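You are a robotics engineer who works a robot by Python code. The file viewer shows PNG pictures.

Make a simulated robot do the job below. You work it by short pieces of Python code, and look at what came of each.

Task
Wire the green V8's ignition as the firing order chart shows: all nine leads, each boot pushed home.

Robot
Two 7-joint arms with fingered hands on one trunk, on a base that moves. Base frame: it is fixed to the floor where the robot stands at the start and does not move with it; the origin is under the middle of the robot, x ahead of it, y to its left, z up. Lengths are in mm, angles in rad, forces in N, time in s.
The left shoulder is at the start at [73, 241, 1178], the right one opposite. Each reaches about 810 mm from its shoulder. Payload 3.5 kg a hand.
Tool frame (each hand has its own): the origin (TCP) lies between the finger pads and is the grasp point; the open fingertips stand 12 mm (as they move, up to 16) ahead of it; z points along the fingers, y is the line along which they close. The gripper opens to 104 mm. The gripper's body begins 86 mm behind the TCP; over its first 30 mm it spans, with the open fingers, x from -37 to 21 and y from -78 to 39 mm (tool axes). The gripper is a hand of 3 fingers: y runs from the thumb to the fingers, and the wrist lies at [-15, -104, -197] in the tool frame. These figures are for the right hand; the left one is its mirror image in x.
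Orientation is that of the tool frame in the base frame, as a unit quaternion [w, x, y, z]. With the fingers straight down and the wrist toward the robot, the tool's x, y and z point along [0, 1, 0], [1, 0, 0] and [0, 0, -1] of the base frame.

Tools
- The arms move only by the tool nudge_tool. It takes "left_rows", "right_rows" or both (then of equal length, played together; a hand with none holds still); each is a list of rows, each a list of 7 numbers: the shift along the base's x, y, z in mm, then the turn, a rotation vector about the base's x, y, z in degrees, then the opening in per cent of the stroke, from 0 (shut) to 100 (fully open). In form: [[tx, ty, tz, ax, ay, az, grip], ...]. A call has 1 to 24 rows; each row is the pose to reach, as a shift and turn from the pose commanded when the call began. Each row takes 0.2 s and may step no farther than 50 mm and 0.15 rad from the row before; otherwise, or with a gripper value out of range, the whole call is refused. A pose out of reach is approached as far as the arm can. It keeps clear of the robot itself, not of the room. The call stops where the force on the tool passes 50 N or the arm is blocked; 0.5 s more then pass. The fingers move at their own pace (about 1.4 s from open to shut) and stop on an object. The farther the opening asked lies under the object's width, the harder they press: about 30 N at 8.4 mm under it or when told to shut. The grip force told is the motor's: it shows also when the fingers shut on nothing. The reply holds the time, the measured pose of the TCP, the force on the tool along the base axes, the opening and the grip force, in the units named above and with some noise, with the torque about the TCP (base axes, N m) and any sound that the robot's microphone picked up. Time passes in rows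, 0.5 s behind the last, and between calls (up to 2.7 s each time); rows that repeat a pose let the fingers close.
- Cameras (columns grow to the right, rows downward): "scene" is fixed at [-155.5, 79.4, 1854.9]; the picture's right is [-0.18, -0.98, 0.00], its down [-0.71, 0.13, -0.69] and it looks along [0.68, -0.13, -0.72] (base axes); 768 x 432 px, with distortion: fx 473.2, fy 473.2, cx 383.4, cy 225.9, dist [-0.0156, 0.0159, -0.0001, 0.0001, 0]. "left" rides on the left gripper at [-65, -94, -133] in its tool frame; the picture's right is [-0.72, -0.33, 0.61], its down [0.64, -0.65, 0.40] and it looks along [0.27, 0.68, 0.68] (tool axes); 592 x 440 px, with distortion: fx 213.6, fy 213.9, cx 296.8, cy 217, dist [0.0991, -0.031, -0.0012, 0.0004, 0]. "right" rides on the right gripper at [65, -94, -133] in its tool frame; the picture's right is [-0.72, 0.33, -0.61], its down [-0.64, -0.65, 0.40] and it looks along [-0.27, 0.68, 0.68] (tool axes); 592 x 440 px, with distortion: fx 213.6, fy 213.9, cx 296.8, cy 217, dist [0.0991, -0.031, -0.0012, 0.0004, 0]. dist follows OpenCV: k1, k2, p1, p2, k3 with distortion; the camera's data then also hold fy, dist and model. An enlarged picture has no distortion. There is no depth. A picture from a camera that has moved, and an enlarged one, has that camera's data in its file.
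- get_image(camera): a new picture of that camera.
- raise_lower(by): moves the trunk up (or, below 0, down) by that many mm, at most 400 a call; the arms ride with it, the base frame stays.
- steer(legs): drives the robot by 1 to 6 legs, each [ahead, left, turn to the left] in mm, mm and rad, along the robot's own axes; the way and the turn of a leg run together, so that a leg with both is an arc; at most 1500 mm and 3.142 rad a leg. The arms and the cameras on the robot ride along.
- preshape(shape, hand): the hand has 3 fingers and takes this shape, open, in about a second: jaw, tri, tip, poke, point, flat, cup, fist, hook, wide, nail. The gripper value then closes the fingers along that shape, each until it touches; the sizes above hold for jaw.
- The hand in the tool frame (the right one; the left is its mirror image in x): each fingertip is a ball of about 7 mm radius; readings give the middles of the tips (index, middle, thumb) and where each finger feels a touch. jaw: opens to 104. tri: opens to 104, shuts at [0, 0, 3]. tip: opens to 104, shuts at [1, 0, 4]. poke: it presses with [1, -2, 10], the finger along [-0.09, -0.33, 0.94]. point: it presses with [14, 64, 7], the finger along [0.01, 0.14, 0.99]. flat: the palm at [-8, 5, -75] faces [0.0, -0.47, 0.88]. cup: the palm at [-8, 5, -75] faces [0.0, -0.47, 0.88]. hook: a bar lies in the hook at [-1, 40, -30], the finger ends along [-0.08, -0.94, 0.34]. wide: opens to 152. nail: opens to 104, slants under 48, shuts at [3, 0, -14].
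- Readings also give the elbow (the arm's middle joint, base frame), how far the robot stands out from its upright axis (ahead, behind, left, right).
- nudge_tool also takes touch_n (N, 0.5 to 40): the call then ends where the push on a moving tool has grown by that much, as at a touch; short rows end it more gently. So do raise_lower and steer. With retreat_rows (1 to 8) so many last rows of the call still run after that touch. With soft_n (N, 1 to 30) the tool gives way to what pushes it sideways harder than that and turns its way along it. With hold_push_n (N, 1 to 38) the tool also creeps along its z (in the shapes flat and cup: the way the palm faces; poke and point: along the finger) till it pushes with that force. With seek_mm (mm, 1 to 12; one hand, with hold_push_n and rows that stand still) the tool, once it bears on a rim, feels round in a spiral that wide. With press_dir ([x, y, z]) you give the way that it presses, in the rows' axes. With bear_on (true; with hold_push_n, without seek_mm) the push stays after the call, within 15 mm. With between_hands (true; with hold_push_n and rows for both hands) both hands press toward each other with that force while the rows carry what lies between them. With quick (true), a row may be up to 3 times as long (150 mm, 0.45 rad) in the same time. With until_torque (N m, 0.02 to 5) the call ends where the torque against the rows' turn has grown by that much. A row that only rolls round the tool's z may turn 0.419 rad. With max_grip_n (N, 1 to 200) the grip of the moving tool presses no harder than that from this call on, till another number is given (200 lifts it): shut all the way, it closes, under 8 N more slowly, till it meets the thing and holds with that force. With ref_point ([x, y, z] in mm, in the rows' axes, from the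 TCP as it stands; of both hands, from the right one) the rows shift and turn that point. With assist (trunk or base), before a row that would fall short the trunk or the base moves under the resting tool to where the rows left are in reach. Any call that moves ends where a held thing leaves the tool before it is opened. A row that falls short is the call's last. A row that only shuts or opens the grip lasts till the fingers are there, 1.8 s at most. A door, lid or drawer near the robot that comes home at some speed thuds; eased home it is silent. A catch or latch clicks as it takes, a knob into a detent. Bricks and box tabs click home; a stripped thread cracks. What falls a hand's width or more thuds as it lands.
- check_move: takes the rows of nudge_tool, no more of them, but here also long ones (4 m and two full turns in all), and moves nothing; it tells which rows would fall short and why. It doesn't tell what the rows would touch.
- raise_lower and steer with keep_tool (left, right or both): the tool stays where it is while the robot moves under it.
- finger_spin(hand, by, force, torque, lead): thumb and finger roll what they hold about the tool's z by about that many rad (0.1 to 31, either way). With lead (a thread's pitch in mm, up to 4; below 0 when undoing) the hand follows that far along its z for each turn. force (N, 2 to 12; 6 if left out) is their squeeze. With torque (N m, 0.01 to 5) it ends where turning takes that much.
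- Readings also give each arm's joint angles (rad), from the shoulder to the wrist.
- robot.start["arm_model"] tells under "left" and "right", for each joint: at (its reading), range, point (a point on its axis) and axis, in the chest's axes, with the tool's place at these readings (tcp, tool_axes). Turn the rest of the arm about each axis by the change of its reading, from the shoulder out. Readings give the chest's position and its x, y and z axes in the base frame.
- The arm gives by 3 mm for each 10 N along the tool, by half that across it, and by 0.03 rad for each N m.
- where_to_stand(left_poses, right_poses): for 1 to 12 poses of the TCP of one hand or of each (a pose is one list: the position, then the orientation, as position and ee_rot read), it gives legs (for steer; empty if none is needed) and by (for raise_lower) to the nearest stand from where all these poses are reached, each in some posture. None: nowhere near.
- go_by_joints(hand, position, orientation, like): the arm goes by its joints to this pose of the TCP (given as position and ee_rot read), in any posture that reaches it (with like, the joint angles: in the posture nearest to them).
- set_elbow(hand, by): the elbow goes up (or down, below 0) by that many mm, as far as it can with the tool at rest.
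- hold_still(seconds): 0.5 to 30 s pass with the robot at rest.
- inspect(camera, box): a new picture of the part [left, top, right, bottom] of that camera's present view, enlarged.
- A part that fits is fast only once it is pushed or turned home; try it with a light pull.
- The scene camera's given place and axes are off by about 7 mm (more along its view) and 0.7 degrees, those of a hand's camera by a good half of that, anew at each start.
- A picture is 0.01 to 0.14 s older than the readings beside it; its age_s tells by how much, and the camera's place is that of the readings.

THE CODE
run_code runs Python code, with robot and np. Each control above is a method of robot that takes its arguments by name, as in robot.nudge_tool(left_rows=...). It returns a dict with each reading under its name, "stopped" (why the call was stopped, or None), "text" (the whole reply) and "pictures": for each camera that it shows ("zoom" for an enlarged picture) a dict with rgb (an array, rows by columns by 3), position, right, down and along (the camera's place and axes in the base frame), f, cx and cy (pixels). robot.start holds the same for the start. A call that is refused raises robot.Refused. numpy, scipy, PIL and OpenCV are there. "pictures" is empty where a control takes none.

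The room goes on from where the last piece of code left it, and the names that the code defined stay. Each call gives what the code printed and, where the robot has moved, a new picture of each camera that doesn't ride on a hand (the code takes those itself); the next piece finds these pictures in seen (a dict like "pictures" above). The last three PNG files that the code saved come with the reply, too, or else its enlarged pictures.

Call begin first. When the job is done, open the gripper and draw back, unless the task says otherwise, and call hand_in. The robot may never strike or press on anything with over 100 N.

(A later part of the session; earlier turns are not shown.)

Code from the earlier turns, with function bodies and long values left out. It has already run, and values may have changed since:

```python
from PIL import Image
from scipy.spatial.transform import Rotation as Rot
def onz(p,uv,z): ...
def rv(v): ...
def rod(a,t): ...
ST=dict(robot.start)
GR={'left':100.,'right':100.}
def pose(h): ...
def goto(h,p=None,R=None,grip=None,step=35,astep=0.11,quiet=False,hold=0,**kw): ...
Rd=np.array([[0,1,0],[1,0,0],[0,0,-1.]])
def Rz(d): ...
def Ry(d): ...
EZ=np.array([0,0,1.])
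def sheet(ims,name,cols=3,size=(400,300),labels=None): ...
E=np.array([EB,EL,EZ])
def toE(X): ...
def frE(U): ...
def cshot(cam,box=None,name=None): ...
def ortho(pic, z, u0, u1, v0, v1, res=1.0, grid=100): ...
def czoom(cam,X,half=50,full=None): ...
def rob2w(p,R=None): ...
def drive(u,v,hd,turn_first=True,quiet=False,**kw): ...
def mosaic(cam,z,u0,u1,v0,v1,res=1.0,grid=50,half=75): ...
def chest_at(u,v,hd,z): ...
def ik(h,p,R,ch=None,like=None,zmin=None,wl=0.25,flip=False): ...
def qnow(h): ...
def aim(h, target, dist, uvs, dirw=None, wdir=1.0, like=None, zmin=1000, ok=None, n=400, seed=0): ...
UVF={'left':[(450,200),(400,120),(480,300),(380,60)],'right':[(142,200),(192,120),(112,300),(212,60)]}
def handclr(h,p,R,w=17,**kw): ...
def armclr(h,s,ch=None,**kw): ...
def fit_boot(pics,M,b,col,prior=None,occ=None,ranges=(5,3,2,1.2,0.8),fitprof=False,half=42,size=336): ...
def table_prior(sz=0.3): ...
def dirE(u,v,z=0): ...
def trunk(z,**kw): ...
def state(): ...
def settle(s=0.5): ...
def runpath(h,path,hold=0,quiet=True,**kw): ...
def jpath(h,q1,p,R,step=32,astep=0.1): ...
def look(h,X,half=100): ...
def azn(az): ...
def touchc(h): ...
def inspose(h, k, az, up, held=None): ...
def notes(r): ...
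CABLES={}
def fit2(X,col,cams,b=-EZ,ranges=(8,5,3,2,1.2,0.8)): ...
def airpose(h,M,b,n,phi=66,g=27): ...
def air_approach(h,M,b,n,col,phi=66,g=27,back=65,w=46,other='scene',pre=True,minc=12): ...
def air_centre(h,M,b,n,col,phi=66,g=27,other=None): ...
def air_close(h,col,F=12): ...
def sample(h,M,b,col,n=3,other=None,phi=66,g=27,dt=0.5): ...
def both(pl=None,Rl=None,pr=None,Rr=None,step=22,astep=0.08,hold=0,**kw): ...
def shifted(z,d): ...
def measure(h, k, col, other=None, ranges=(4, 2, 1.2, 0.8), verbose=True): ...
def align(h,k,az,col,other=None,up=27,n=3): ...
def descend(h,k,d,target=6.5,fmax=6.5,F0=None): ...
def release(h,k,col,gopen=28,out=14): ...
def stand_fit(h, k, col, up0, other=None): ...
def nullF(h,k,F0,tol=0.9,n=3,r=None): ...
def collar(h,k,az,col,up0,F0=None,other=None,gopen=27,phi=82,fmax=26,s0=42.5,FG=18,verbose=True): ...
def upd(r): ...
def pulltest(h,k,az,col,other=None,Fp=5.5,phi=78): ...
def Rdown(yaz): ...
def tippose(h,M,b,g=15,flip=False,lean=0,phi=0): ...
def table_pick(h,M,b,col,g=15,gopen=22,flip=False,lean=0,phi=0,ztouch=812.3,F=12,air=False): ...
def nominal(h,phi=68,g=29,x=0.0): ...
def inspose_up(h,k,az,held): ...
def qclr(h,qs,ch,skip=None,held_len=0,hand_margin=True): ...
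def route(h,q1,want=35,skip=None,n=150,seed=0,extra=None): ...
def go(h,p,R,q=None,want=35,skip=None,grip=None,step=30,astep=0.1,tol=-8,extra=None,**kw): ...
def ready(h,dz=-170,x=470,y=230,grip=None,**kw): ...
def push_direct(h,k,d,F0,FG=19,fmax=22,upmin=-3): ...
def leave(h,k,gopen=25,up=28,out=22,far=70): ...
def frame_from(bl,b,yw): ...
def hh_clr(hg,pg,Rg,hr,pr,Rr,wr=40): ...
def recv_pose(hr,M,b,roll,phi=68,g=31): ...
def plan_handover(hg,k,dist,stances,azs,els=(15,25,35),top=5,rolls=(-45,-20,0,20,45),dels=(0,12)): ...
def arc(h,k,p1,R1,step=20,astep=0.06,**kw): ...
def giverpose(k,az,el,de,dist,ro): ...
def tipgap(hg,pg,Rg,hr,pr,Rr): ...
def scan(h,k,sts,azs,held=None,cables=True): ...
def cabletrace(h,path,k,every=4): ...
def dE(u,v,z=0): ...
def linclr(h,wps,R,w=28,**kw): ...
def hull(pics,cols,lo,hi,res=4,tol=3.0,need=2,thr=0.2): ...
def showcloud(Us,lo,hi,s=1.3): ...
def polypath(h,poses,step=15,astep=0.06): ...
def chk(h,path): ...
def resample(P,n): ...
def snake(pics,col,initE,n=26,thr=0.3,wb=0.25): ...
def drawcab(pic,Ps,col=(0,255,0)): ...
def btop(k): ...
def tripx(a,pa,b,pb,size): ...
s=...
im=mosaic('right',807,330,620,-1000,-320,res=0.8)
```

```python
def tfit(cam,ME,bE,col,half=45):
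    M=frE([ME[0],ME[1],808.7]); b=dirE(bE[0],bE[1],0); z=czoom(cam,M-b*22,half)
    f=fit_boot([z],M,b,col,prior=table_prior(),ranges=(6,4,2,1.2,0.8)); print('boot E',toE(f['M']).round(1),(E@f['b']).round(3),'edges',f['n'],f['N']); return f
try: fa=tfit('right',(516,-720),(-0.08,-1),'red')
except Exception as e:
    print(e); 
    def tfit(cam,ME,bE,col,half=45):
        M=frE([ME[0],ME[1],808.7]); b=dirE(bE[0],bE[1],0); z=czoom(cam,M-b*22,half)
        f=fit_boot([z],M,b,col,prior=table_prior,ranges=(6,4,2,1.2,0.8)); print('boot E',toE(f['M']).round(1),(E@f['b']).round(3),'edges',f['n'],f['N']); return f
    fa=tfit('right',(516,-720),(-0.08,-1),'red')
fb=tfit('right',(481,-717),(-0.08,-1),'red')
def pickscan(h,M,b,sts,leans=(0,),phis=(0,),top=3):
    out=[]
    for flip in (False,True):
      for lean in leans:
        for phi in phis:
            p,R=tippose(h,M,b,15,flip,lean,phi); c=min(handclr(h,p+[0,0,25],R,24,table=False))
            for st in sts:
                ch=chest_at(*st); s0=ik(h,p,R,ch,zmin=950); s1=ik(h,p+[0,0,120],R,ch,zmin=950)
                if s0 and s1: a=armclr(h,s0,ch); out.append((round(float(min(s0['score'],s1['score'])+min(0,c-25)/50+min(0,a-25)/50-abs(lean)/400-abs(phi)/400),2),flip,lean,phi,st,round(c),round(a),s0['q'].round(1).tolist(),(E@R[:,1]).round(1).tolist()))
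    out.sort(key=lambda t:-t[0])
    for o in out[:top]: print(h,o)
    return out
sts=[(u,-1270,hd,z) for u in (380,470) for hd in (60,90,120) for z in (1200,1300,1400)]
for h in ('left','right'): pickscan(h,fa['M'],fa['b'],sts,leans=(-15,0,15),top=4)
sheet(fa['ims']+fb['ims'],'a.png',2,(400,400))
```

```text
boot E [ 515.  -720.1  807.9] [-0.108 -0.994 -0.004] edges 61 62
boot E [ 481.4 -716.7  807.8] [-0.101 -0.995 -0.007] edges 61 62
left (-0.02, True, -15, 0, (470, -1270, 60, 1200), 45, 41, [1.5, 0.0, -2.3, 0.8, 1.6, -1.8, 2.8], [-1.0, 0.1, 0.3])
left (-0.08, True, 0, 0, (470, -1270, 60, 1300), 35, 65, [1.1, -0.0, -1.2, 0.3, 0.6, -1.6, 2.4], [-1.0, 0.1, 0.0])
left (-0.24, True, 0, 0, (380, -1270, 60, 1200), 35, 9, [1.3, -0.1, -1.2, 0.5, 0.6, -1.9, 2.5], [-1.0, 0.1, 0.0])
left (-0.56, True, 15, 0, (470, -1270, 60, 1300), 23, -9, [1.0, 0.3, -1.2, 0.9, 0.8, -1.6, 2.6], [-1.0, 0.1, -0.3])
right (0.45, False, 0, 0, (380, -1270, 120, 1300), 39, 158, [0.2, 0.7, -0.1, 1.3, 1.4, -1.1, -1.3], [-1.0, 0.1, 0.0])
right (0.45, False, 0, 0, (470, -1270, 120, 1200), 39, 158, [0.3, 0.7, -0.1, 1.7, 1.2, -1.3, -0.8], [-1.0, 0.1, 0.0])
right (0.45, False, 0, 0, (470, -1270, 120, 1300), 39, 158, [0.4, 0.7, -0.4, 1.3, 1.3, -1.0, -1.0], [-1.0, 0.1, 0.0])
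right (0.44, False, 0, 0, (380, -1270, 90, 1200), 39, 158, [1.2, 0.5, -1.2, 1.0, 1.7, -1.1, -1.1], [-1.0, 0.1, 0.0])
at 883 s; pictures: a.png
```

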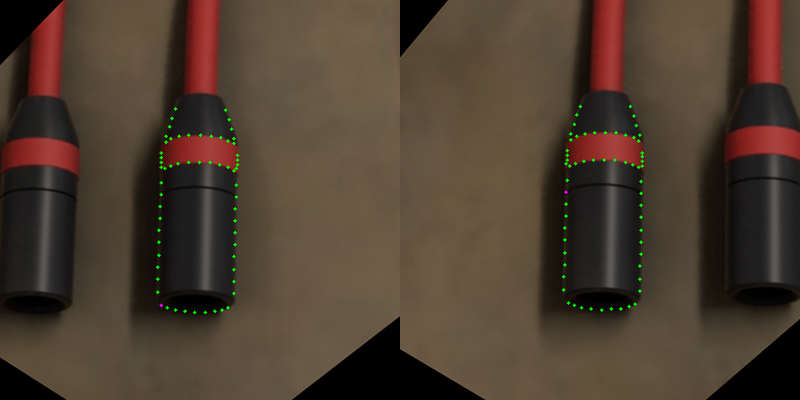

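```python
def scan(h,k,sts,azs,held=None,cables=True,top=2):
    for az in azs:
        p0,R0=inspose(h,k,az,0,held); p1,R1=inspose(h,k,az,55,held)
        c0=handclr(h,p0,R0,21,skip=k,cables=cables); c2=handclr(h,p0,R0,21,skip=k,cables=False)
        best=[]
        for st in sts:
            ch=chest_at(*st); s0=ik(h,p0,R0,ch,zmin=930)
            if not s0: continue
            s1=ik(h,p1,R1,ch,zmin=930)
            if s1: best.append((round(float(min(s0['score'],s1['score'])),2),st,s0['q'].round(1).tolist()[4:]))
        best.sort(key=lambda t:-t[0])
        print(az,np.round(c0).astype(int),np.round(c2).astype(int),'x',(E@R0[:,0]).round(1),sum(b[0]>0.3 for b in best),best[:top])
front=[(-375,v,hd,z) for v in (0,200,400) for hd in (-30,0,30) for z in (1200,1300)]
side=[(u,520,hd,z) for u in (-150,0,150,300) for hd in (-120,-90,-60,-30) for z in (1200,1300,1400)]
print('front'); scan('left','p6',front,range(0,360,30),nominal('left'),top=1)
print('side'); scan('left','p6',side,range(0,360,30),nominal('left'),top=1)
print('cap'); scan('left','c6',[(-375,v,hd,z) for v in (-400,-200,0,200) for hd in (-30,0,30) for z in (1400,)],range(0,360,15),nominal('left'),top=1)
```

```text
front
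0 [ 40 106] [ 40 106] x [-0.   0.9 -0.4] 10 [(0.45, (-375, 0, -30, 1200), [0.9, -1.1, 0.4])]
30 [40 93] [40 93] x [-0.5  0.8 -0.3] 9 [(0.45, (-375, 0, -30, 1300), [0.7, -1.2, 0.9])]
60 [40 88] [40 88] x [-0.8  0.6 -0.1] 6 [(0.45, (-375, 200, -30, 1300), [1.1, -1.3, 1.7])]
90 [40 94] [40 94] x [-0.9  0.3  0.3] 2 [(0.41, (-375, 200, -30, 1200), [1.7, -1.5, 2.0])]
120 [40 99] [40 99] x [-0.8 -0.1  0.6] 0 [(0.22, (-375, 200, -30, 1200), [1.9, -1.8, 2.1])]
150 [ 40 102] [ 40 102] x [-0.5 -0.3  0.8] 0 []
180 [ 40 106] [ 40 106] x [-0.  -0.4  0.9] 0 []
210 [40 93] [40 93] x [ 0.5 -0.3  0.8] 0 [(0.1, (-375, 200, -30, 1200), [1.7, -1.9, -2.9])]
240 [40 88] [40 88] x [ 0.8 -0.1  0.6] 2 [(0.45, (-375, 200, -30, 1200), [2.3, -1.3, -2.4])]
270 [40 94] [40 94] x [0.9 0.3 0.3] 5 [(0.45, (-375, 200, -30, 1200), [2.3, -0.8, -1.9])]
300 [40 99] [40 99] x [ 0.8  0.6 -0.1] 8 [(0.45, (-375, 0, -30, 1200), [2.0, -1.0, -1.4])]
330 [ 40 102] [ 40 102] x [ 0.5  0.8 -0.3] 10 [(0.45, (-375, 0, -30, 1200), [1.5, -0.7, -0.4])]
side
0 [ 40 106] [ 40 106] x [-0.   0.9 -0.4] 6 [(0.45, (-150, 520, -90, 1400), [-0.3, -1.4, 2.5])]
30 [40 93] [40 93] x [-0.5  0.8 -0.3] 6 [(0.45, (-150, 520, -90, 1400), [0.1, -1.4, 2.5])]
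60 [40 88] [40 88] x [-0.8  0.6 -0.1] 5 [(0.44, (-150, 520, -90, 1400), [0.4, -1.4, 2.5])]
90 [40 94] [40 94] x [-0.9  0.3  0.3] 10 [(0.43, (0, 520, -90, 1400), [0.9, -0.7, -2.5])]
120 [40 99] [40 99] x [-0.8 -0.1  0.6] 10 [(0.43, (0, 520, -90, 1400), [-1.8, 0.3, 0.4])]
150 [ 40 102] [ 40 102] x [-0.5 -0.3  0.8] 10 [(0.44, (0, 520, -90, 1400), [-0.5, 0.3, -0.7])]
180 [ 40 106] [ 40 106] x [-0.  -0.4  0.9] 12 [(0.44, (-150, 520, -120, 1400), [-2.2, -1.4, 1.9])]
210 [40 93] [40 93] x [ 0.5 -0.3  0.8] 15 [(0.45, (-150, 520, -60, 1200), [2.1, -0.5, -2.5])]
240 [40 88] [40 88] x [ 0.8 -0.1  0.6] 10 [(0.45, (-150, 520, -90, 1400), [-2.1, -1.1, 2.3])]
270 [40 94] [40 94] x [0.9 0.3 0.3] 7 [(0.45, (-150, 520, -90, 1400), [-1.6, -1.2, 2.3])]
300 [40 99] [40 99] x [ 0.8  0.6 -0.1] 6 [(0.45, (-150, 520, -90, 1400), [-1.1, -1.3, 2.4])]
330 [ 40 102] [ 40 102] x [ 0.5  0.8 -0.3] 5 [(0.45, (-150, 520, -90, 1400), [-0.7, -1.3, 2.4])]
cap
0 [-10  11] [11 26] x [0.  0.9 0.4] 4 [(0.45, (-375, -400, 0, 1400), [0.1, -1.2, 0.3])]
15 [-5  7] [10 29] x [-0.2  0.9  0.4] 4 [(0.45, (-375, -400, 0, 1400), [0.0, -1.4, 0.6])]
30 [4 8] [ 8 32] x [-0.5  0.8  0.4] 3 [(0.43, (-375, -400, 30, 1400), [0.1, -1.3, 0.8])]
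45 [ 0 12] [ 0 36] x [-0.7  0.7  0.4] 3 [(0.41, (-375, -400, 30, 1400), [0.1, -1.4, 1.0])]
60 [-8 16] [-8 40] x [-0.8  0.5  0.4] 2 [(0.37, (-375, -400, -30, 1400), [0.8, -1.4, 2.2])]
75 [-12  17] [-12  45] x [-0.9  0.2  0.4] 1 [(0.4, (-375, -400, -30, 1400), [1.0, -1.5, 2.2])]
90 [-13  19] [-6 47] x [-0.9  0.   0.4] 1 [(0.41, (-375, -400, -30, 1400), [1.2, -1.6, 2.3])]
105 [-11  22] [-2 50] x [-0.9 -0.2  0.4] 1 [(0.38, (-375, -400, -30, 1400), [1.3, -1.6, 2.4])]
120 [-2 26] [ 3 52] x [-0.8 -0.5  0.4] 1 [(0.38, (-375, -400, -30, 1400), [-1.5, -1.6, 1.0])]
135 [ 7 27] [ 7 54] x [-0.7 -0.7  0.4] 1 [(0.37, (-375, -400, -30, 1400), [-1.7, -1.5, 1.2])]
150 [ 5 34] [ 5 55] x [-0.5 -0.8  0.4] 1 [(0.36, (-375, -400, -30, 1400), [-1.9, -1.5, 1.4])]
165 [ 6 45] [ 6 55] x [-0.2 -0.9  0.4] 2 [(0.43, (-375, 0, -30, 1400), [1.8, -1.6, -2.5])]
180 [ 8 52] [ 8 52] x [-0.  -0.9  0.4] 2 [(0.44, (-375, 0, -30, 1400), [1.7, -1.5, -2.3])]
195 [ 7 50] [ 7 50] x [ 0.2 -0.9  0.4] 5 [(0.44, (-375, 0, -30, 1400), [1.5, -1.6, -2.1])]
210 [ 2 46] [ 2 46] x [ 0.5 -0.8  0.4] 5 [(0.45, (-375, -200, 0, 1400), [1.8, -1.5, -2.4])]
225 [-2 43] [-2 43] x [ 0.7 -0.7  0.4] 5 [(0.45, (-375, -200, 0, 1400), [1.7, -1.4, -2.2])]
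240 [-6 39] [-6 39] x [ 0.8 -0.5  0.4] 7 [(0.45, (-375, -200, -30, 1400), [1.5, -1.3, -1.9])]
255 [-11  36] [-11  36] x [ 0.9 -0.2  0.4] 8 [(0.45, (-375, -200, -30, 1400), [1.4, -1.2, -1.7])]
270 [-7 32] [-6 32] x [ 0.9 -0.   0.4] 7 [(0.45, (-375, -400, 0, 1400), [1.4, -1.5, -2.0])]
285 [-10  28] [-10  28] x [0.9 0.2 0.4] 7 [(0.45, (-375, -400, 0, 1400), [1.3, -1.3, -1.7])]
300 [-10  25] [-10  25] x [0.8 0.5 0.4] 7 [(0.45, (-375, -400, 0, 1400), [1.2, -1.1, -1.3])]
315 [-11  23] [-3 23] x [0.7 0.7 0.4] 7 [(0.45, (-375, -400, 0, 1400), [0.9, -1.0, -1.0])]
330 [-6 22] [ 4 22] x [0.5 0.8 0.4] 7 [(0.45, (-375, -400, 0, 1400), [0.6, -1.0, -0.5])]
345 [-8 16] [11 23] x [0.2 0.9 0.4] 6 [(0.45, (-375, -400, 0, 1400), [0.3, -1.0, -0.1])]
at 883 s; pictures: none, as the robot has not moved
```

```python
r=upd(robot.preshape(shape='tip',hand='left')); GR['left']=100; r=goto('left',grip=22,quiet=True)
r=goto('right',pose('right')[0]+[0,0,120],pose('right')[1],quiet=True,grip=22)
r=trunk(1230)
M,b=fa['M'],fa['b']; p,R=tippose('right',M,b,15,False); s=ik('right',p,R,zmin=950); print(s['score'],s['q'].round(2),armclr('right',s))
r=go('right',p+[0,0,70],R,grip=22); state()
fa=tfit('right',toE(M),E@b,'red')
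sheet(fa['ims']+[cshot('right')['rgb']],'a.png',2,(520,420))
```

```text
0.4379447067653413 [ 1.11  0.43 -1.2   0.9   1.73 -1.06 -1.25] 158.4224740932061
t 894 stance [  373. -1266.    91.] chest z 1230.8
  L E [ 153.  -840.6 1099. ] F [0.2, 0.3, 0.7] w 22.2 gf 0.0 q [ 1.37  1.35 -1.08  2.48  1.07 -1.05  0.8 ]
  R E [ 515.8 -702.5  881.1] F [0.2, 0.4, 0.5] w 21.2 gf 0.0 q [ 1.04  0.43 -0.83  1.1   1.42 -1.32 -1.07]
boot E [ 513.2 -718.8  807.9] [-0.109 -0.994 -0.006] edges 63 63
at 894 s; pictures: scene, a.png
```

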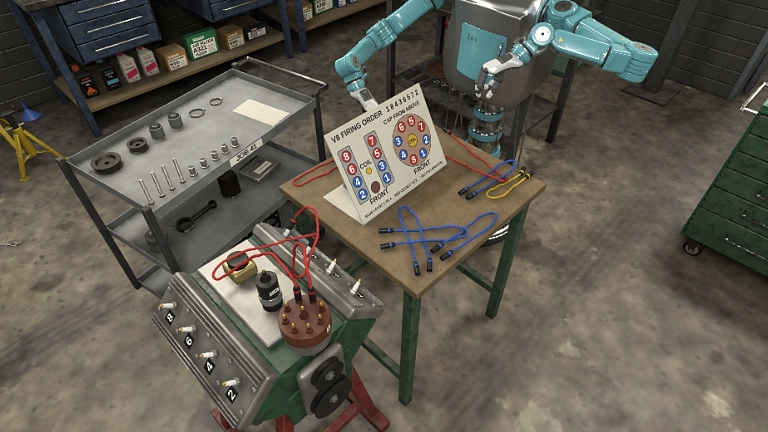

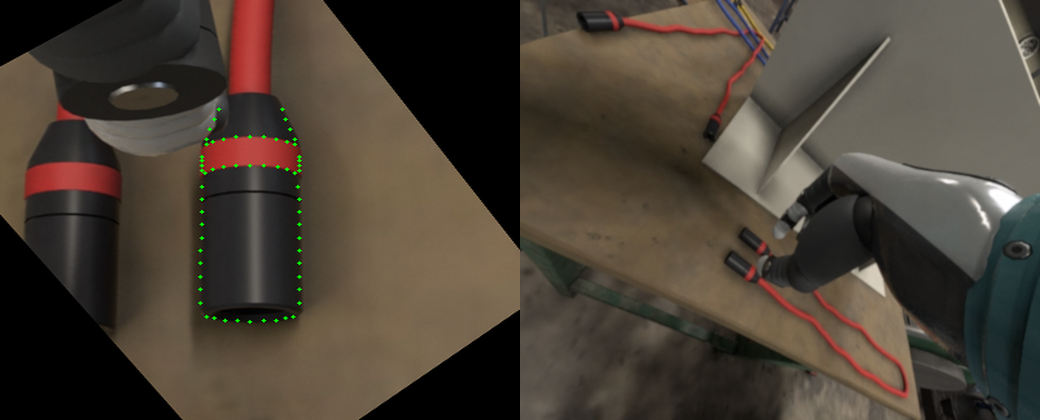

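```python
ok=table_pick('right',fa['M'],fa['b'],'red',g=15); print(ok)
pt,Rt=pose('right'); Q_=rod(EZ,np.radians(-50)); Mn=frE([485,-900,808]); bn=Q_@fa['b']
pn,Rn=tippose('right',Mn,bn,15,False); print(toE(pn),(E@Rn).round(2),ik('right',pn,Rn)['score'])
if ok:
    path=polypath('right',[(frE([520,-800,832]),rod(EZ,np.radians(-10))@Rt),(np.r_[pn[:2],832],Q_@Rt)],step=14); r=runpath('right',path,hold=1); print(notes(r),ST['right_touch'],ST['right_grip_width'])
sheet([look('right',pose('right')[0],50),cshot('right')['rgb'],cshot('left')['rgb']],'a.png',3,(520,400))
```

```text
down at z 812.0 lat [0.5 1.8] touch [[2.0, 22.0, 9.5], None, None]
  w 12.4 12.1 [[1.0, 6.9, 2.7], None, [-0.4, -8.1, 3.5]]
  lifted w 12.3 12.0 [[1.3, 7.0, 3.8], None, [0.2, -8.7, 2.4]] []
True
[ 497.475 -891.671  811.583] [[-0.83 -0.56  0.  ]
 [-0.56  0.83  0.  ]
 [ 0.    0.   -1.  ]] 0.4411166175263752
[] [[1.1, 7.6, 2.5], None, [0.1, -9.1, 2.9]] 12.3
at 907 s; pictures: scene, a.png
```

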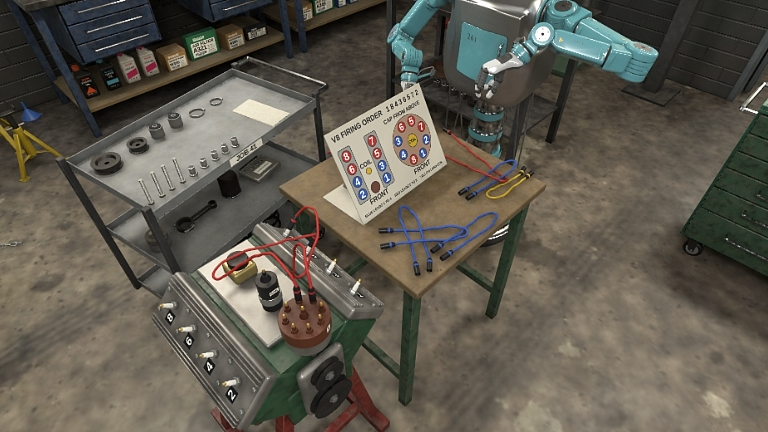

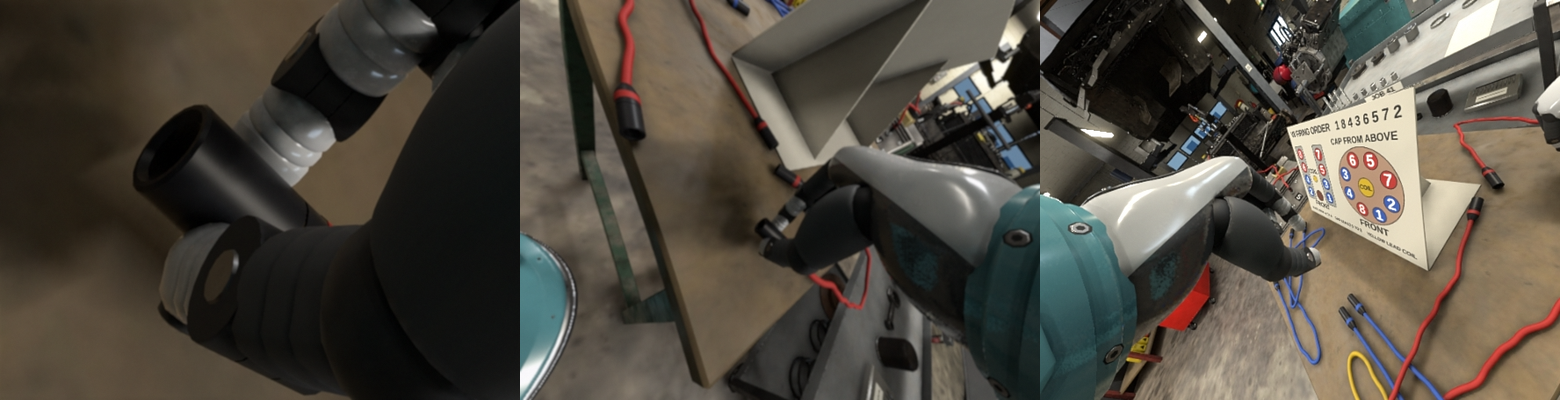

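```python
zr=czoom('right',frE([540,-720,807]),110); zl=czoom('left',frE([520,-720,807]),70)
sheet([zr['rgb'],zl['rgb'],ortho(zr,807,380,760,-1000,-450,res=1,grid=50),ortho(zl,807,380,760,-1000,-450,res=1,grid=50)],'a.png',2,(660,460))
```

```text
at 907 s; pictures: a.png
```

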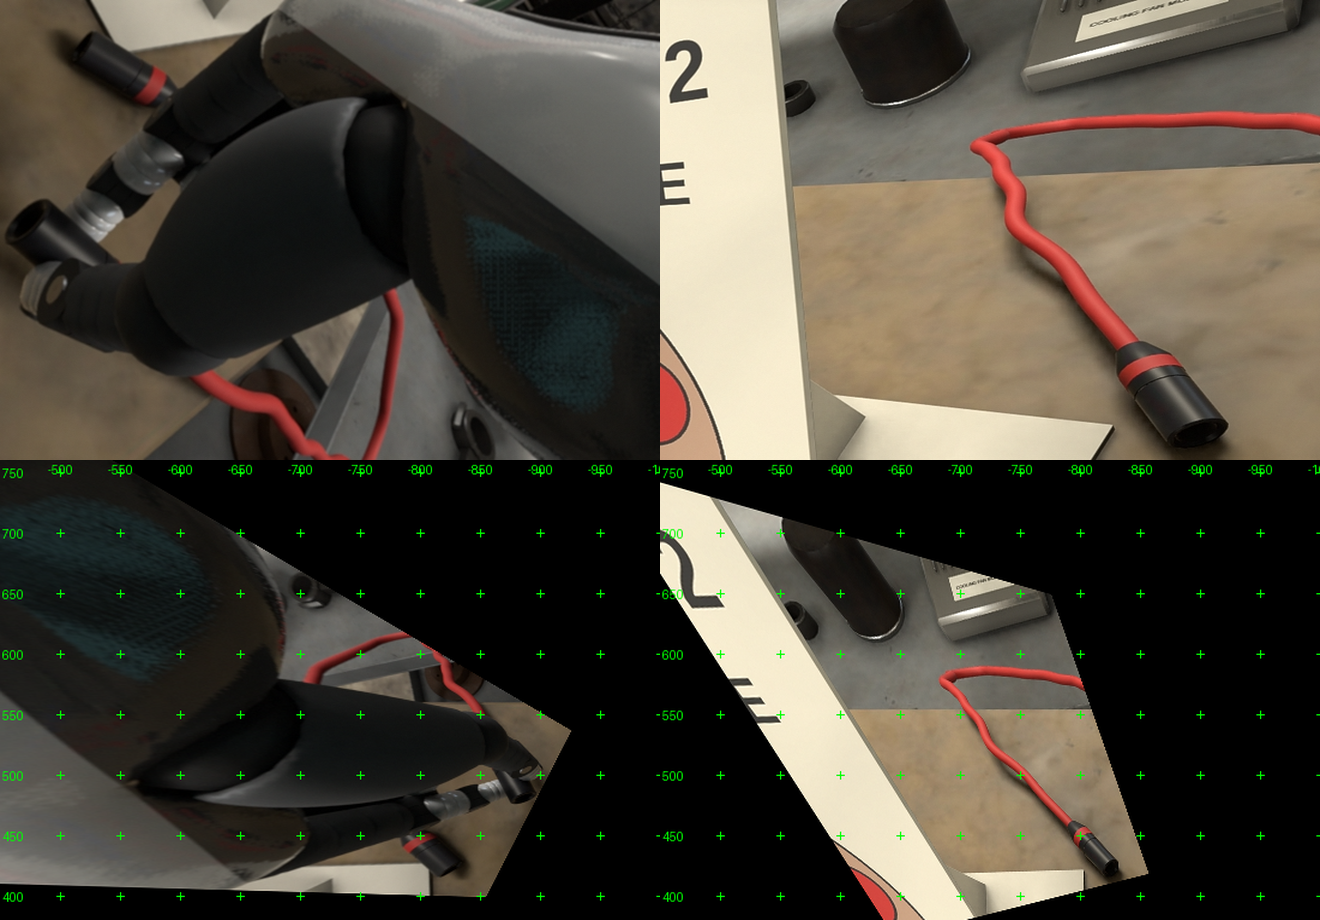

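```python
pt,Rt=pose('right'); r=goto('right',frE([510,-895,1010]),Rt,step=14,quiet=True); print(ST['right_touch'],ST['right_grip_width'])
ims=[cshot('left')['rgb']]
r=trunk(1465); print(ST['right_grip_width']); ims+=[cshot('left')['rgb']]
p,R=rob2w([385,-135,1665],Rz(45)@Ry(-15)@Rd); s=ik('right',p,R,like=qnow('right'),wl=0.1); print(toE(p),s['score'],s['q'].round(2),qnow('right'))
path=jpath('right',s['q'],p,R,15,0.05); print([toE(a).round().tolist() for a,_ in path[::6]])
state(); sheet(ims,'a.png',2,(660,490))
```

```text
[[0.0, 6.3, 2.9], None, [0.7, -7.7, 4.0]] 10.5
  * right_touch [[1.0, 7.2, 3.3], None, [1.3, -8.1, 3.5]]
10.0
[ 503.254 -879.482 1665.   ] 0.29785722781924406 [ 2.2   0.71 -1.07  1.58  1.86 -1.54  0.35] [ 0.682  0.703 -0.632  2.384  0.86  -1.641  0.546]
[[507.0, -883.0, 1255.0], [502.0, -842.0, 1334.0], [501.0, -824.0, 1421.0], [501.0, -827.0, 1510.0], [502.0, -849.0, 1597.0]]
t 913 stance [  373. -1266.    91.] chest z 1462.4
  L E [ 152.1 -841.5 1333.8] F [-0.4, 0.1, 0.9] w 22.2 gf 0.0 q [ 0.97  1.18 -0.74  2.34  1.06 -1.17  0.66]
  R E [ 508.8 -892.6 1243.3] F [0.5, 0.1, -1.2] w 10.0 gf 12.0 q [ 0.68  0.7  -0.63  2.38  0.86 -1.64  0.55]
at 914 s; pictures: scene, a.png
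```

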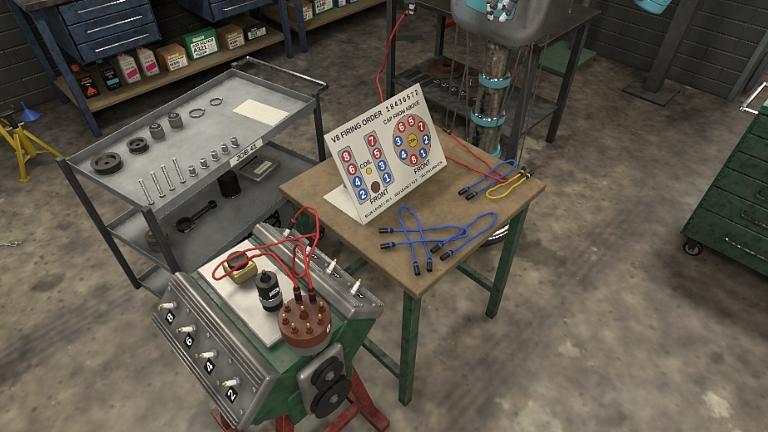

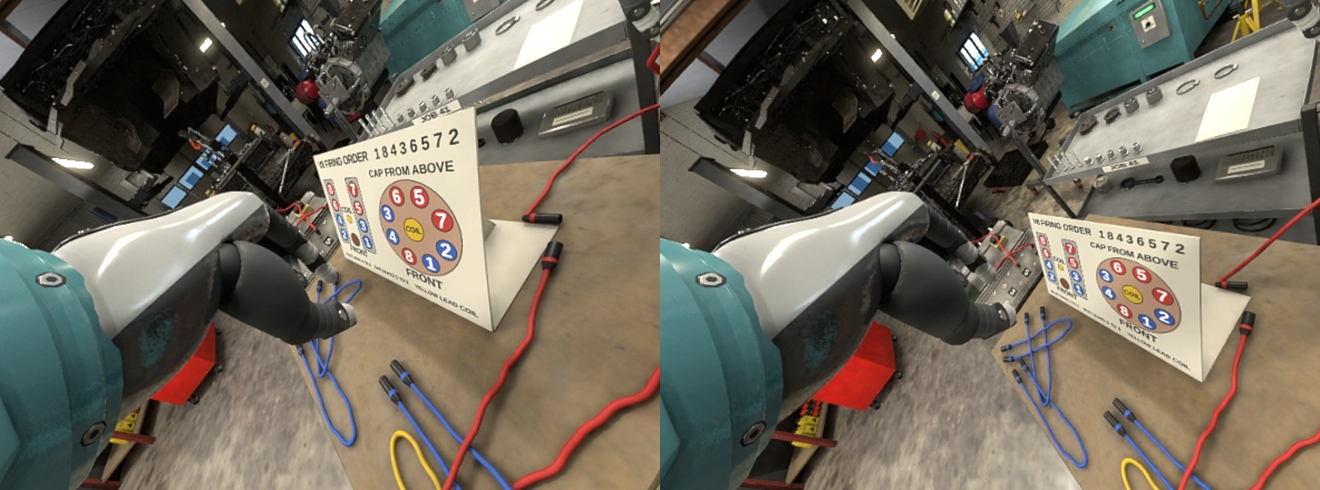

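```python
path=polypath('right',[(frE([512,-880,1450]),rv(Rot.from_matrix(R@pose('right')[1].T).as_rotvec()*0.5)@pose('right')[1]),(p,R)],step=16); print(chk('right',path))
r=runpath('right',path,hold=1); print(notes(r),ST['right_touch'],ST['right_grip_width']); settle(2); state()
sheet([cshot('left')['rgb'],look('right',pose('right')[0],50),look('scene',frE([500,-880,1100]),100)],'a.png',3,(520,400))
```

```text
every row is in reach
right fingertips at the last pose, as now bent (base frame): [[1385.0, -315.0, 1665.0], [1415.0, -311.0, 1722.0], [1408.0, -319.0, 1660.0]]
[] [[1.1, 6.9, 3.4], None, [-0.1, -7.5, 2.3]] 11.2
t 922 stance [  373. -1266.    91.] chest z 1466.2
  L E [ 151.8 -841.1 1333.7] F [0.3, -0.3, -0.1] w 22.2 gf 0.0 q [ 0.94  1.18 -0.71  2.34  1.05 -1.18  0.65]
  R E [ 501.9 -878.  1664.8] F [-0.9, 0.4, 0.1] w 11.2 gf 11.8 q [ 1.95  0.55 -0.66  1.58  1.61 -1.79  0.39]
at 923 s; pictures: scene, a.png
```

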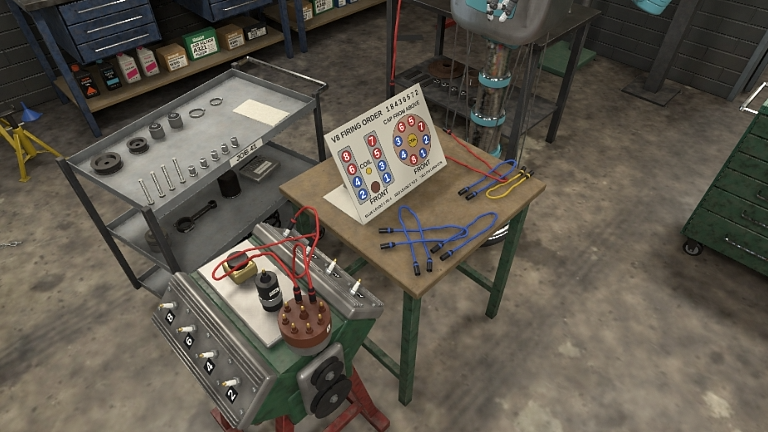

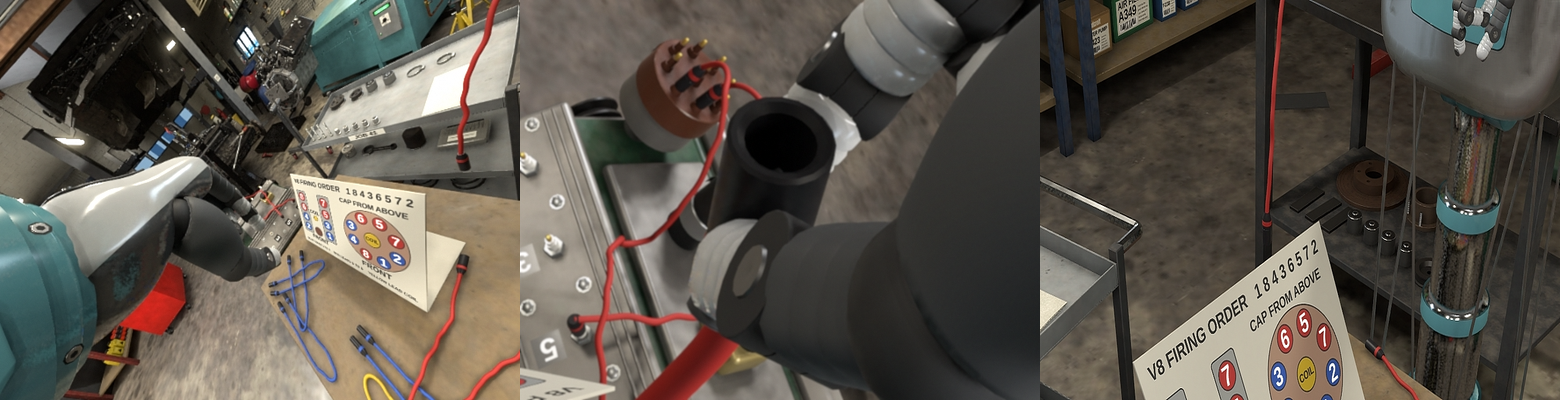

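```python
sts=[(u,v,hd,1400) for u,v in [(-375,0),(-375,150),(-375,300),(-300,450),(-150,520),(0,520),(100,520)] for hd in (-120,-105,-90,-75,-60,-45,-30)]
scan('left','c6',sts,range(130,220,10),nominal('left'),top=3)
side=[(u,v,hd,z) for u in (-100,100,300) for v in (600,750,900) for hd in (-135,-110,-85,-60) for z in (1200,1300)]
scan('left','p6',side,range(180,300,20),nominal('left'),top=3)
```

```text
130 [ 5 26] [ 6 54] x [-0.7 -0.6  0.4] 14 [(0.45, (0, 520, -120, 1400), [1.4, -1.4, -1.9]), (0.45, (0, 520, -105, 1400), [1.8, -1.2, -2.1]), (0.45, (100, 520, -120, 1400), [1.6, -1.1, -1.8])]
140 [ 6 29] [ 6 55] x [-0.6 -0.7  0.4] 19 [(0.45, (-150, 520, -105, 1400), [1.5, -1.5, -2.1]), (0.45, (0, 520, -120, 1400), [1.4, -1.3, -1.8]), (0.45, (0, 520, -105, 1400), [1.8, -1.0, -1.9])]
150 [ 5 34] [ 5 55] x [-0.5 -0.8  0.4] 26 [(0.45, (-150, 520, -120, 1400), [1.4, -1.5, -1.9]), (0.45, (-150, 520, -105, 1400), [1.5, -1.4, -1.9]), (0.45, (0, 520, -120, 1400), [1.3, -1.2, -1.6])]
160 [ 5 41] [ 5 55] x [-0.3 -0.9  0.4] 29 [(0.45, (-375, 150, -45, 1400), [1.8, -1.5, -2.4]), (0.45, (-375, 300, -60, 1400), [1.8, -1.4, -2.4]), (0.45, (-150, 520, -120, 1400), [1.4, -1.3, -1.8])]
170 [ 7 49] [ 7 54] x [-0.2 -0.9  0.4] 32 [(0.45, (-375, 150, -45, 1400), [1.7, -1.5, -2.2]), (0.45, (-375, 300, -60, 1400), [1.8, -1.3, -2.2]), (0.45, (-300, 450, -105, 1400), [1.4, -1.4, -1.9])]
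180 [ 8 52] [ 8 52] x [-0.  -0.9  0.4] 33 [(0.45, (-375, 150, -75, 1400), [1.5, -1.4, -2.1]), (0.45, (-375, 150, -45, 1400), [1.6, -1.5, -2.1]), (0.45, (-375, 300, -90, 1400), [1.5, -1.4, -1.9])]
190 [ 7 51] [ 7 51] x [ 0.2 -0.9  0.4] 34 [(0.45, (-375, 150, -75, 1400), [1.5, -1.3, -1.9]), (0.45, (-375, 150, -60, 1400), [1.4, -1.5, -1.9]), (0.45, (-375, 150, -45, 1400), [1.5, -1.4, -1.9])]
200 [ 6 49] [ 6 49] x [ 0.3 -0.9  0.4] 35 [(0.45, (-375, 150, -60, 1400), [1.4, -1.3, -1.7]), (0.45, (-375, 150, -45, 1400), [1.4, -1.3, -1.8]), (0.45, (-375, 300, -90, 1400), [1.4, -1.1, -1.6])]
210 [ 2 46] [ 2 46] x [ 0.5 -0.8  0.4] 35 [(0.45, (-375, 0, -45, 1400), [1.4, -1.4, -1.9]), (0.45, (-375, 0, -30, 1400), [1.4, -1.5, -1.9]), (0.45, (-375, 150, -60, 1400), [1.3, -1.2, -1.6])]
180 [ 40 106] [ 40 106] x [-0.  -0.4  0.9] 38 [(0.45, (-100, 600, -60, 1200), [1.8, -0.7, -2.5]), (0.45, (-100, 750, -85, 1200), [1.8, -0.7, -2.5]), (0.45, (100, 750, -110, 1300), [-2.0, -0.0, 1.3])]
200 [40 97] [40 97] x [ 0.3 -0.4  0.9] 37 [(0.45, (-100, 600, -60, 1200), [1.9, -0.4, -2.4]), (0.45, (-100, 750, -85, 1200), [1.9, -0.4, -2.4]), (0.45, (-100, 900, -110, 1200), [2.1, -0.5, -2.5])]
220 [40 90] [40 90] x [ 0.6 -0.2  0.8] 32 [(0.45, (-100, 600, -60, 1200), [2.0, -0.1, -2.3]), (0.45, (-100, 750, -110, 1300), [-2.3, -0.6, 2.2]), (0.45, (-100, 750, -85, 1200), [0.1, 0.0, -0.3])]
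240 [40 88] [40 88] x [ 0.8 -0.1  0.6] 27 [(0.45, (-100, 600, -85, 1300), [-2.0, -0.6, 1.9]), (0.45, (-100, 600, -60, 1200), [-1.2, -0.3, 1.2]), (0.45, (-100, 600, -60, 1300), [-1.9, -0.5, 1.9])]
260 [40 91] [40 91] x [0.9 0.2 0.4] 27 [(0.45, (-100, 600, -85, 1300), [-1.6, -0.8, 1.8]), (0.45, (-100, 750, -110, 1300), [-1.4, -0.9, 1.9]), (0.45, (-100, 750, -85, 1200), [-1.0, -0.7, 1.2])]
280 [40 96] [40 96] x [0.9 0.4 0.2] 24 [(0.45, (-100, 750, -110, 1300), [-1.1, -1.1, 1.9]), (0.45, (-100, 750, -85, 1200), [-0.8, -1.1, 1.4]), (0.45, (-100, 750, -85, 1300), [-0.9, -1.1, 1.8])]
at 923 s; pictures: none, as the robot has not moved
```

```python
r=drive(373,-1385,90); print(ST['right_grip_width'])
r=drive(-600,-1330,90); print(ST['right_grip_width'])
r=drive(-640,-60,0,turn_first=False); print(ST['right_grip_width'])
p,R=rob2w([410,-40,1665],Rz(45)@Ry(-15)@Rd); r=goto('right',p,R,step=12,quiet=True)
r=upd(robot.preshape(shape='tri',hand='left')); GR['left']=100; r=goto('left',grip=46,quiet=True); settle(2); state()
pt,Rt=pose('right'); X=pt-[0,0,650]
sheet([look('left',X,80),look('scene',X,80)],'a.png',2,(600,450))
```

```text
stance [  379.44  -1381.949    90.072] stop None t 924.5 [('right_touch', [[0.9, 6.6, 3.9], None, [0.8, -8.1, 3.5]])]
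11.2
stance [ -622.822 -1324.505    89.213] stop None t 930.2 [('right_touch', [[0.1, 6.9, 2.9], None, [0.4, -8.8, 2.4]])]
12.0
stance [-642.498  -73.01     0.576] stop None t 940.3 [('right_touch', [[-0.2, 7.5, 3.3], None, [0.7, -7.5, 3.5]])]
11.9
t 947 stance [-642.  -73.    1.] chest z 1465.8
  L E [-217.9  150.1 1334. ] F [0.3, -1.0, 0.9] w 47.6 gf 0.0 q [ 0.94  1.18 -0.71  2.34  1.05 -1.18  0.65]
  R E [-232.5 -108.1 1667.9] F [-0.4, 0.3, -0.5] w 11.9 gf 11.8 q [ 2.    0.32 -0.77  1.45  1.48 -1.7   0.44]
at 947 s; pictures: scene, a.png
```

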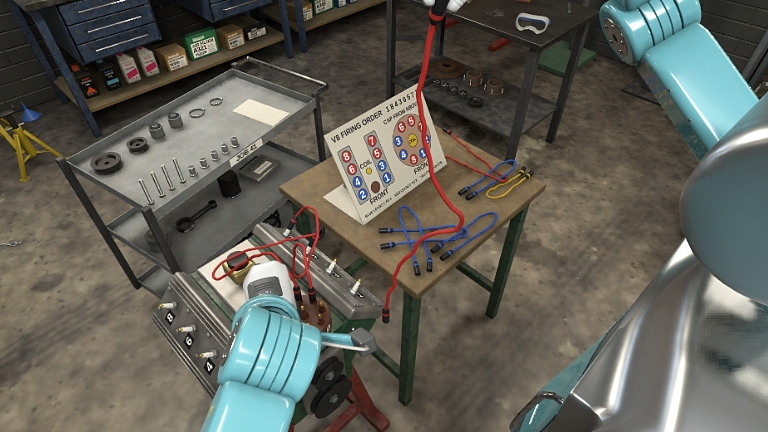

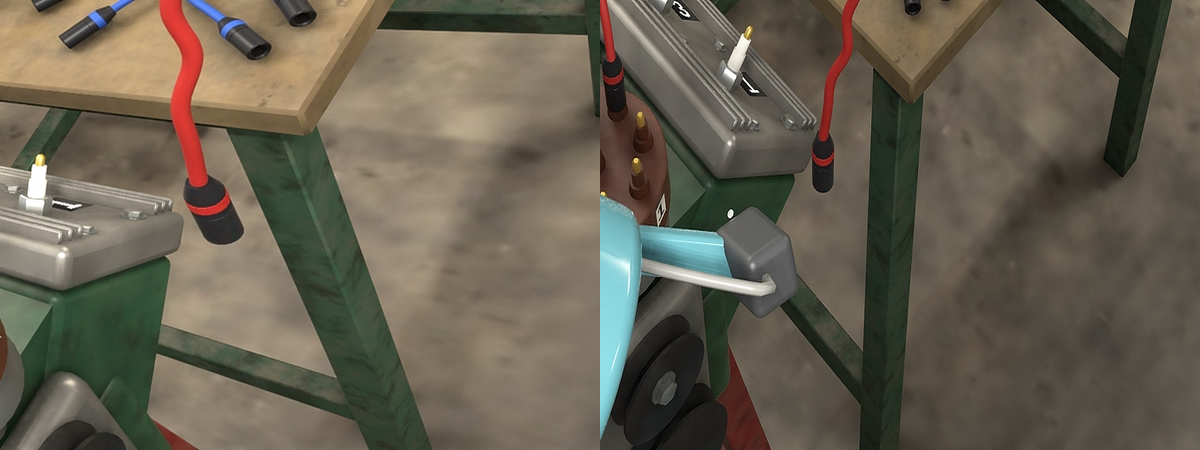

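```python
za=czoom('left',X,80); zb=czoom('scene',X,80); Xb=frE(tripx(za,(210,205),zb,(222,157),(600,450))); print(toE(Xb))
f=fit2(Xb,'red',('left','scene')); M,b=f['M'],f['b']
def airscan(h,M,b,azs,phi=68,g=29):
    for a in azs:
        p,R=airpose(h,M,b,azn(a),phi,g); s=ik(h,p,R,zmin=1000); s1=ik(h,p-azn(a)*70,R,zmin=1000)
        print(a,(E@R[:,1]).round(1),s and (round(float(s['score']),2),s['q'].round(1)),s1 and round(float(s1['score']),2),np.round(handclr(h,p,R,46)))
airscan('left',M,b,(-15,15,45,75,105,135))
print((E@inspose('left','c6',190,30,nominal('left'))[1]).round(2))
sheet(f['ims'],'a.png',2,(400,400))
```

```text
[-160.98 -100.29 1016.19]
boot at E [-157.9 -103.8  984.8] axis E [-0.004  0.016 -1.   ] edges 101 120
-15 [-0.3 -1.  -0. ] (0.43, array([ 0.8,  0.2, -1.1,  1.1,  1.3, -0.9, -1.4])) 0.43 [118. 181.]
15 [ 0.3 -1.  -0. ] (0.43, array([ 0.7,  0.2, -1.1,  1.3,  0.6, -0.8, -0.4])) 0.43 [131. 197.]
45 [ 0.7 -0.7 -0. ] (0.42, array([ 0.7,  0. , -1.2,  1.3,  0.1, -1. ,  0.3])) 0.33 [127. 189.]
75 [ 1.  -0.3 -0. ] (0.22, array([ 0.8, -0.1, -1.4,  1.1,  0. , -1.3,  0.9])) -0.07 [116. 176.]
105 [1.  0.3 0. ] None None [108. 164.]
135 [0.7 0.7 0. ] None None [107. 148.]
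[[ 0.16 -0.98  0.07]
 [-0.91 -0.17 -0.37]
 [ 0.37  0.   -0.93]]
at 947 s; pictures: a.png
```

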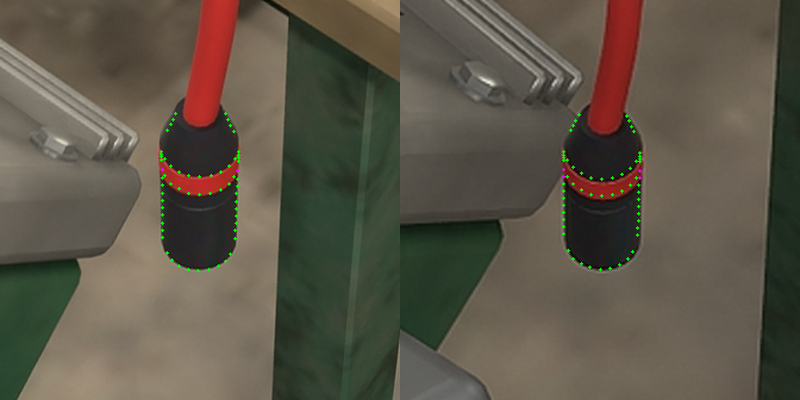

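```python
def hang(htop,M,b,col,cams):
    pt,Rt=pose(htop); top=toE(pt+Rt[:,2]*32); pics=[cshot(c) for c in cams]
    CABLES['hang']=snake(pics,col,[top,toE(M-b*45)],n=19); return pics
pics=hang('right',M,b,'red',('left','scene'))
ims=[drawcab(p_,[CABLES['hang']]) for p_ in pics]
n=azn(15); p,R=airpose('left',M,b,n,68,29); print(handclr('left',p-n*70,R,46),handclr('left',p,R,46))
r=go('left',p-n*70,R,grip=46); state()
f=fit2(M-b*31,'red',('left','scene')); M,b=f['M'],f['b']
sheet(ims+f['ims'],'a.png',4,(400,320))
```

```text
cable length 679 [[-227, -102, 1637], [-225, -88, 1560], [-267, -76, 1485], [-277, -50, 1361], [-250, -22, 1269], [-208, -60, 1169], [-158, -105, 1030]]
(np.float64(57.34093119033945), np.float64(18.779671474757052)) (np.float64(-2.754257376169427), np.float64(-36.75791475719924))
t 954 stance [-642.  -73.    1.] chest z 1465.4
  L E [-225.3 -123.9 1019.5] F [-0.4, -0.5, 0.2] w 47.6 gf 0.0 q [ 0.74  0.24 -1.37  1.55  0.42 -0.87 -0.08]
  R E [-232.3 -108.2 1667.9] F [0.7, -0.5, -0.4] w 10.4 gf 12.5 q [ 2.    0.32 -0.77  1.45  1.48 -1.7   0.44]
boot at E [-166.2  -95.7 1002.5] axis E [ 0.003  0.005 -1.   ] edges 58 65
at 954 s; pictures: scene, a.png
```

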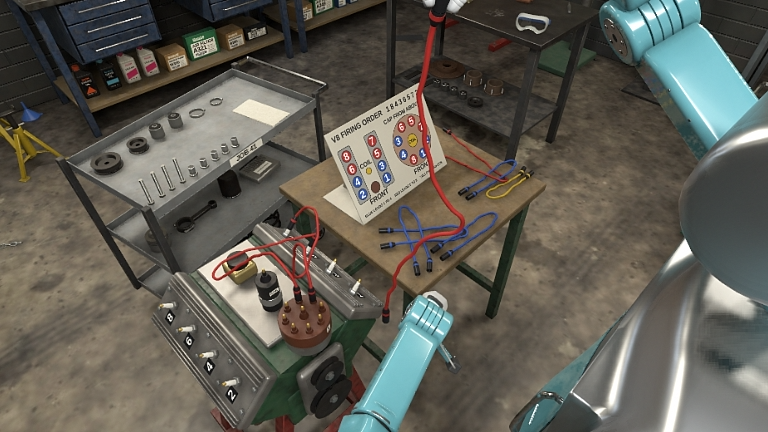

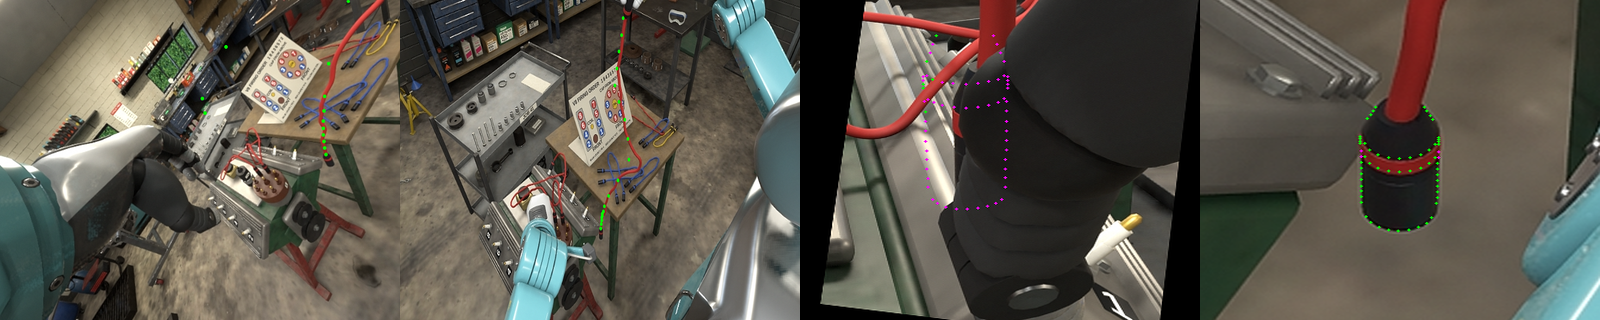

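```python
M,b=frE([-157.9,-103.8,984.8]),-EZ.copy()
lo,hi=(-400,-300,1030),(-50,50,1650)
U=hull(pics,['red'],lo,hi,res=5,tol=2.0,thr=0.3); print(len(U))
for z in range(1050,1500,40):
    S_=U[np.abs(U[:,2]-z)<3]
    if len(S_): print(z,S_.mean(0).round(),S_.std(0).round(),len(S_))
for z in (1250,1300,1350): print(toE(onz(pics[1],(462,222),z)).round())
showcloud([(U,(200,0,0))],lo,hi,0.8).save('a.png')
```

```text
4192
1050 [-149. -124. 1050.] [37. 70.  0.] 51
1090 [-154. -122. 1090.] [28. 50.  0.] 51
1130 [-159. -115. 1130.] [35. 65.  0.] 63
1170 [-151.  -90. 1170.] [53. 95.  0.] 91
1210 [-181. -128. 1210.] [ 41. 104.   0.] 89
1250 [-217. -133. 1250.] [13. 72.  0.] 63
1290 [-196. -154. 1290.] [66. 79.  0.] 89
1330 [-250.  -49. 1330.] [54. 69.  0.] 21
1370 [-303.   30. 1370.] [ 6. 11.  0.] 10
1410 [-152.   45. 1410.] [5. 4. 0.] 9
[-232. -224. 1250.]
[-259. -180. 1300.]
[-287. -137. 1350.]
at 954 s; pictures: a.png
```

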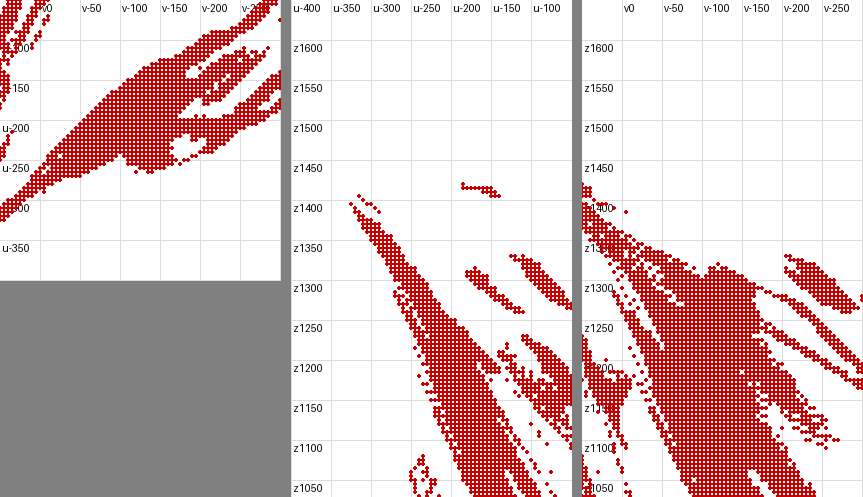

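```python
CABLES.pop('hang'); pics=[cshot('left'),cshot('scene'),cshot('right')]
zr=czoom('right',M+[0,0,200],70)
sheet([pics[0]['rgb'],zr['rgb'],look('left',M+[0,0,60],120)],'a.png',3,(530,400))
```

```text
at 954 s; pictures: a.png
```

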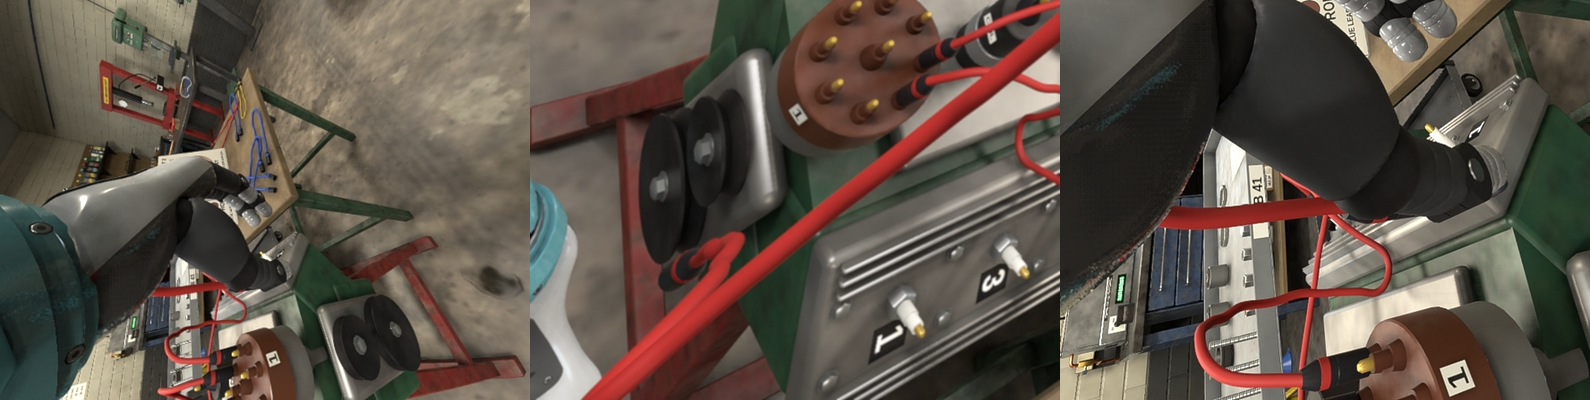

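```python
zb=czoom('scene',M-b*31,50); Xb=frE(tripx(zr,(150,272),zb,(265,200),(530,400))); print(toE(Xb))
f=fit2(Xb,'red',('right','scene'))
zb2=czoom('scene',M+[0,0,220],110); zr2=czoom('right',M+[0,0,300],150)
P=snake([zr2,zb2,pics[0]],'red',[toE(f['M'])+[0,0,45],[-165,-105,1120],[-200,-140,1200],[-245,-195,1280]],n=13)
sheet(f['ims']+[drawcab(zr2,[P]),drawcab(zb2,[P])],'a.png',4,(400,340))
```

```text
[-160.884 -103.522 1016.842]
boot at E [-159.2 -102.6  987.3] axis E [-0.002  0.011 -1.   ] edges 70 102
  cable length 290 [[-159, -103, 1032], [-167, -106, 1102], [-179, -125, 1155], [-210, -156, 1231], [-245, -195, 1280]]
at 954 s; pictures: a.png
```

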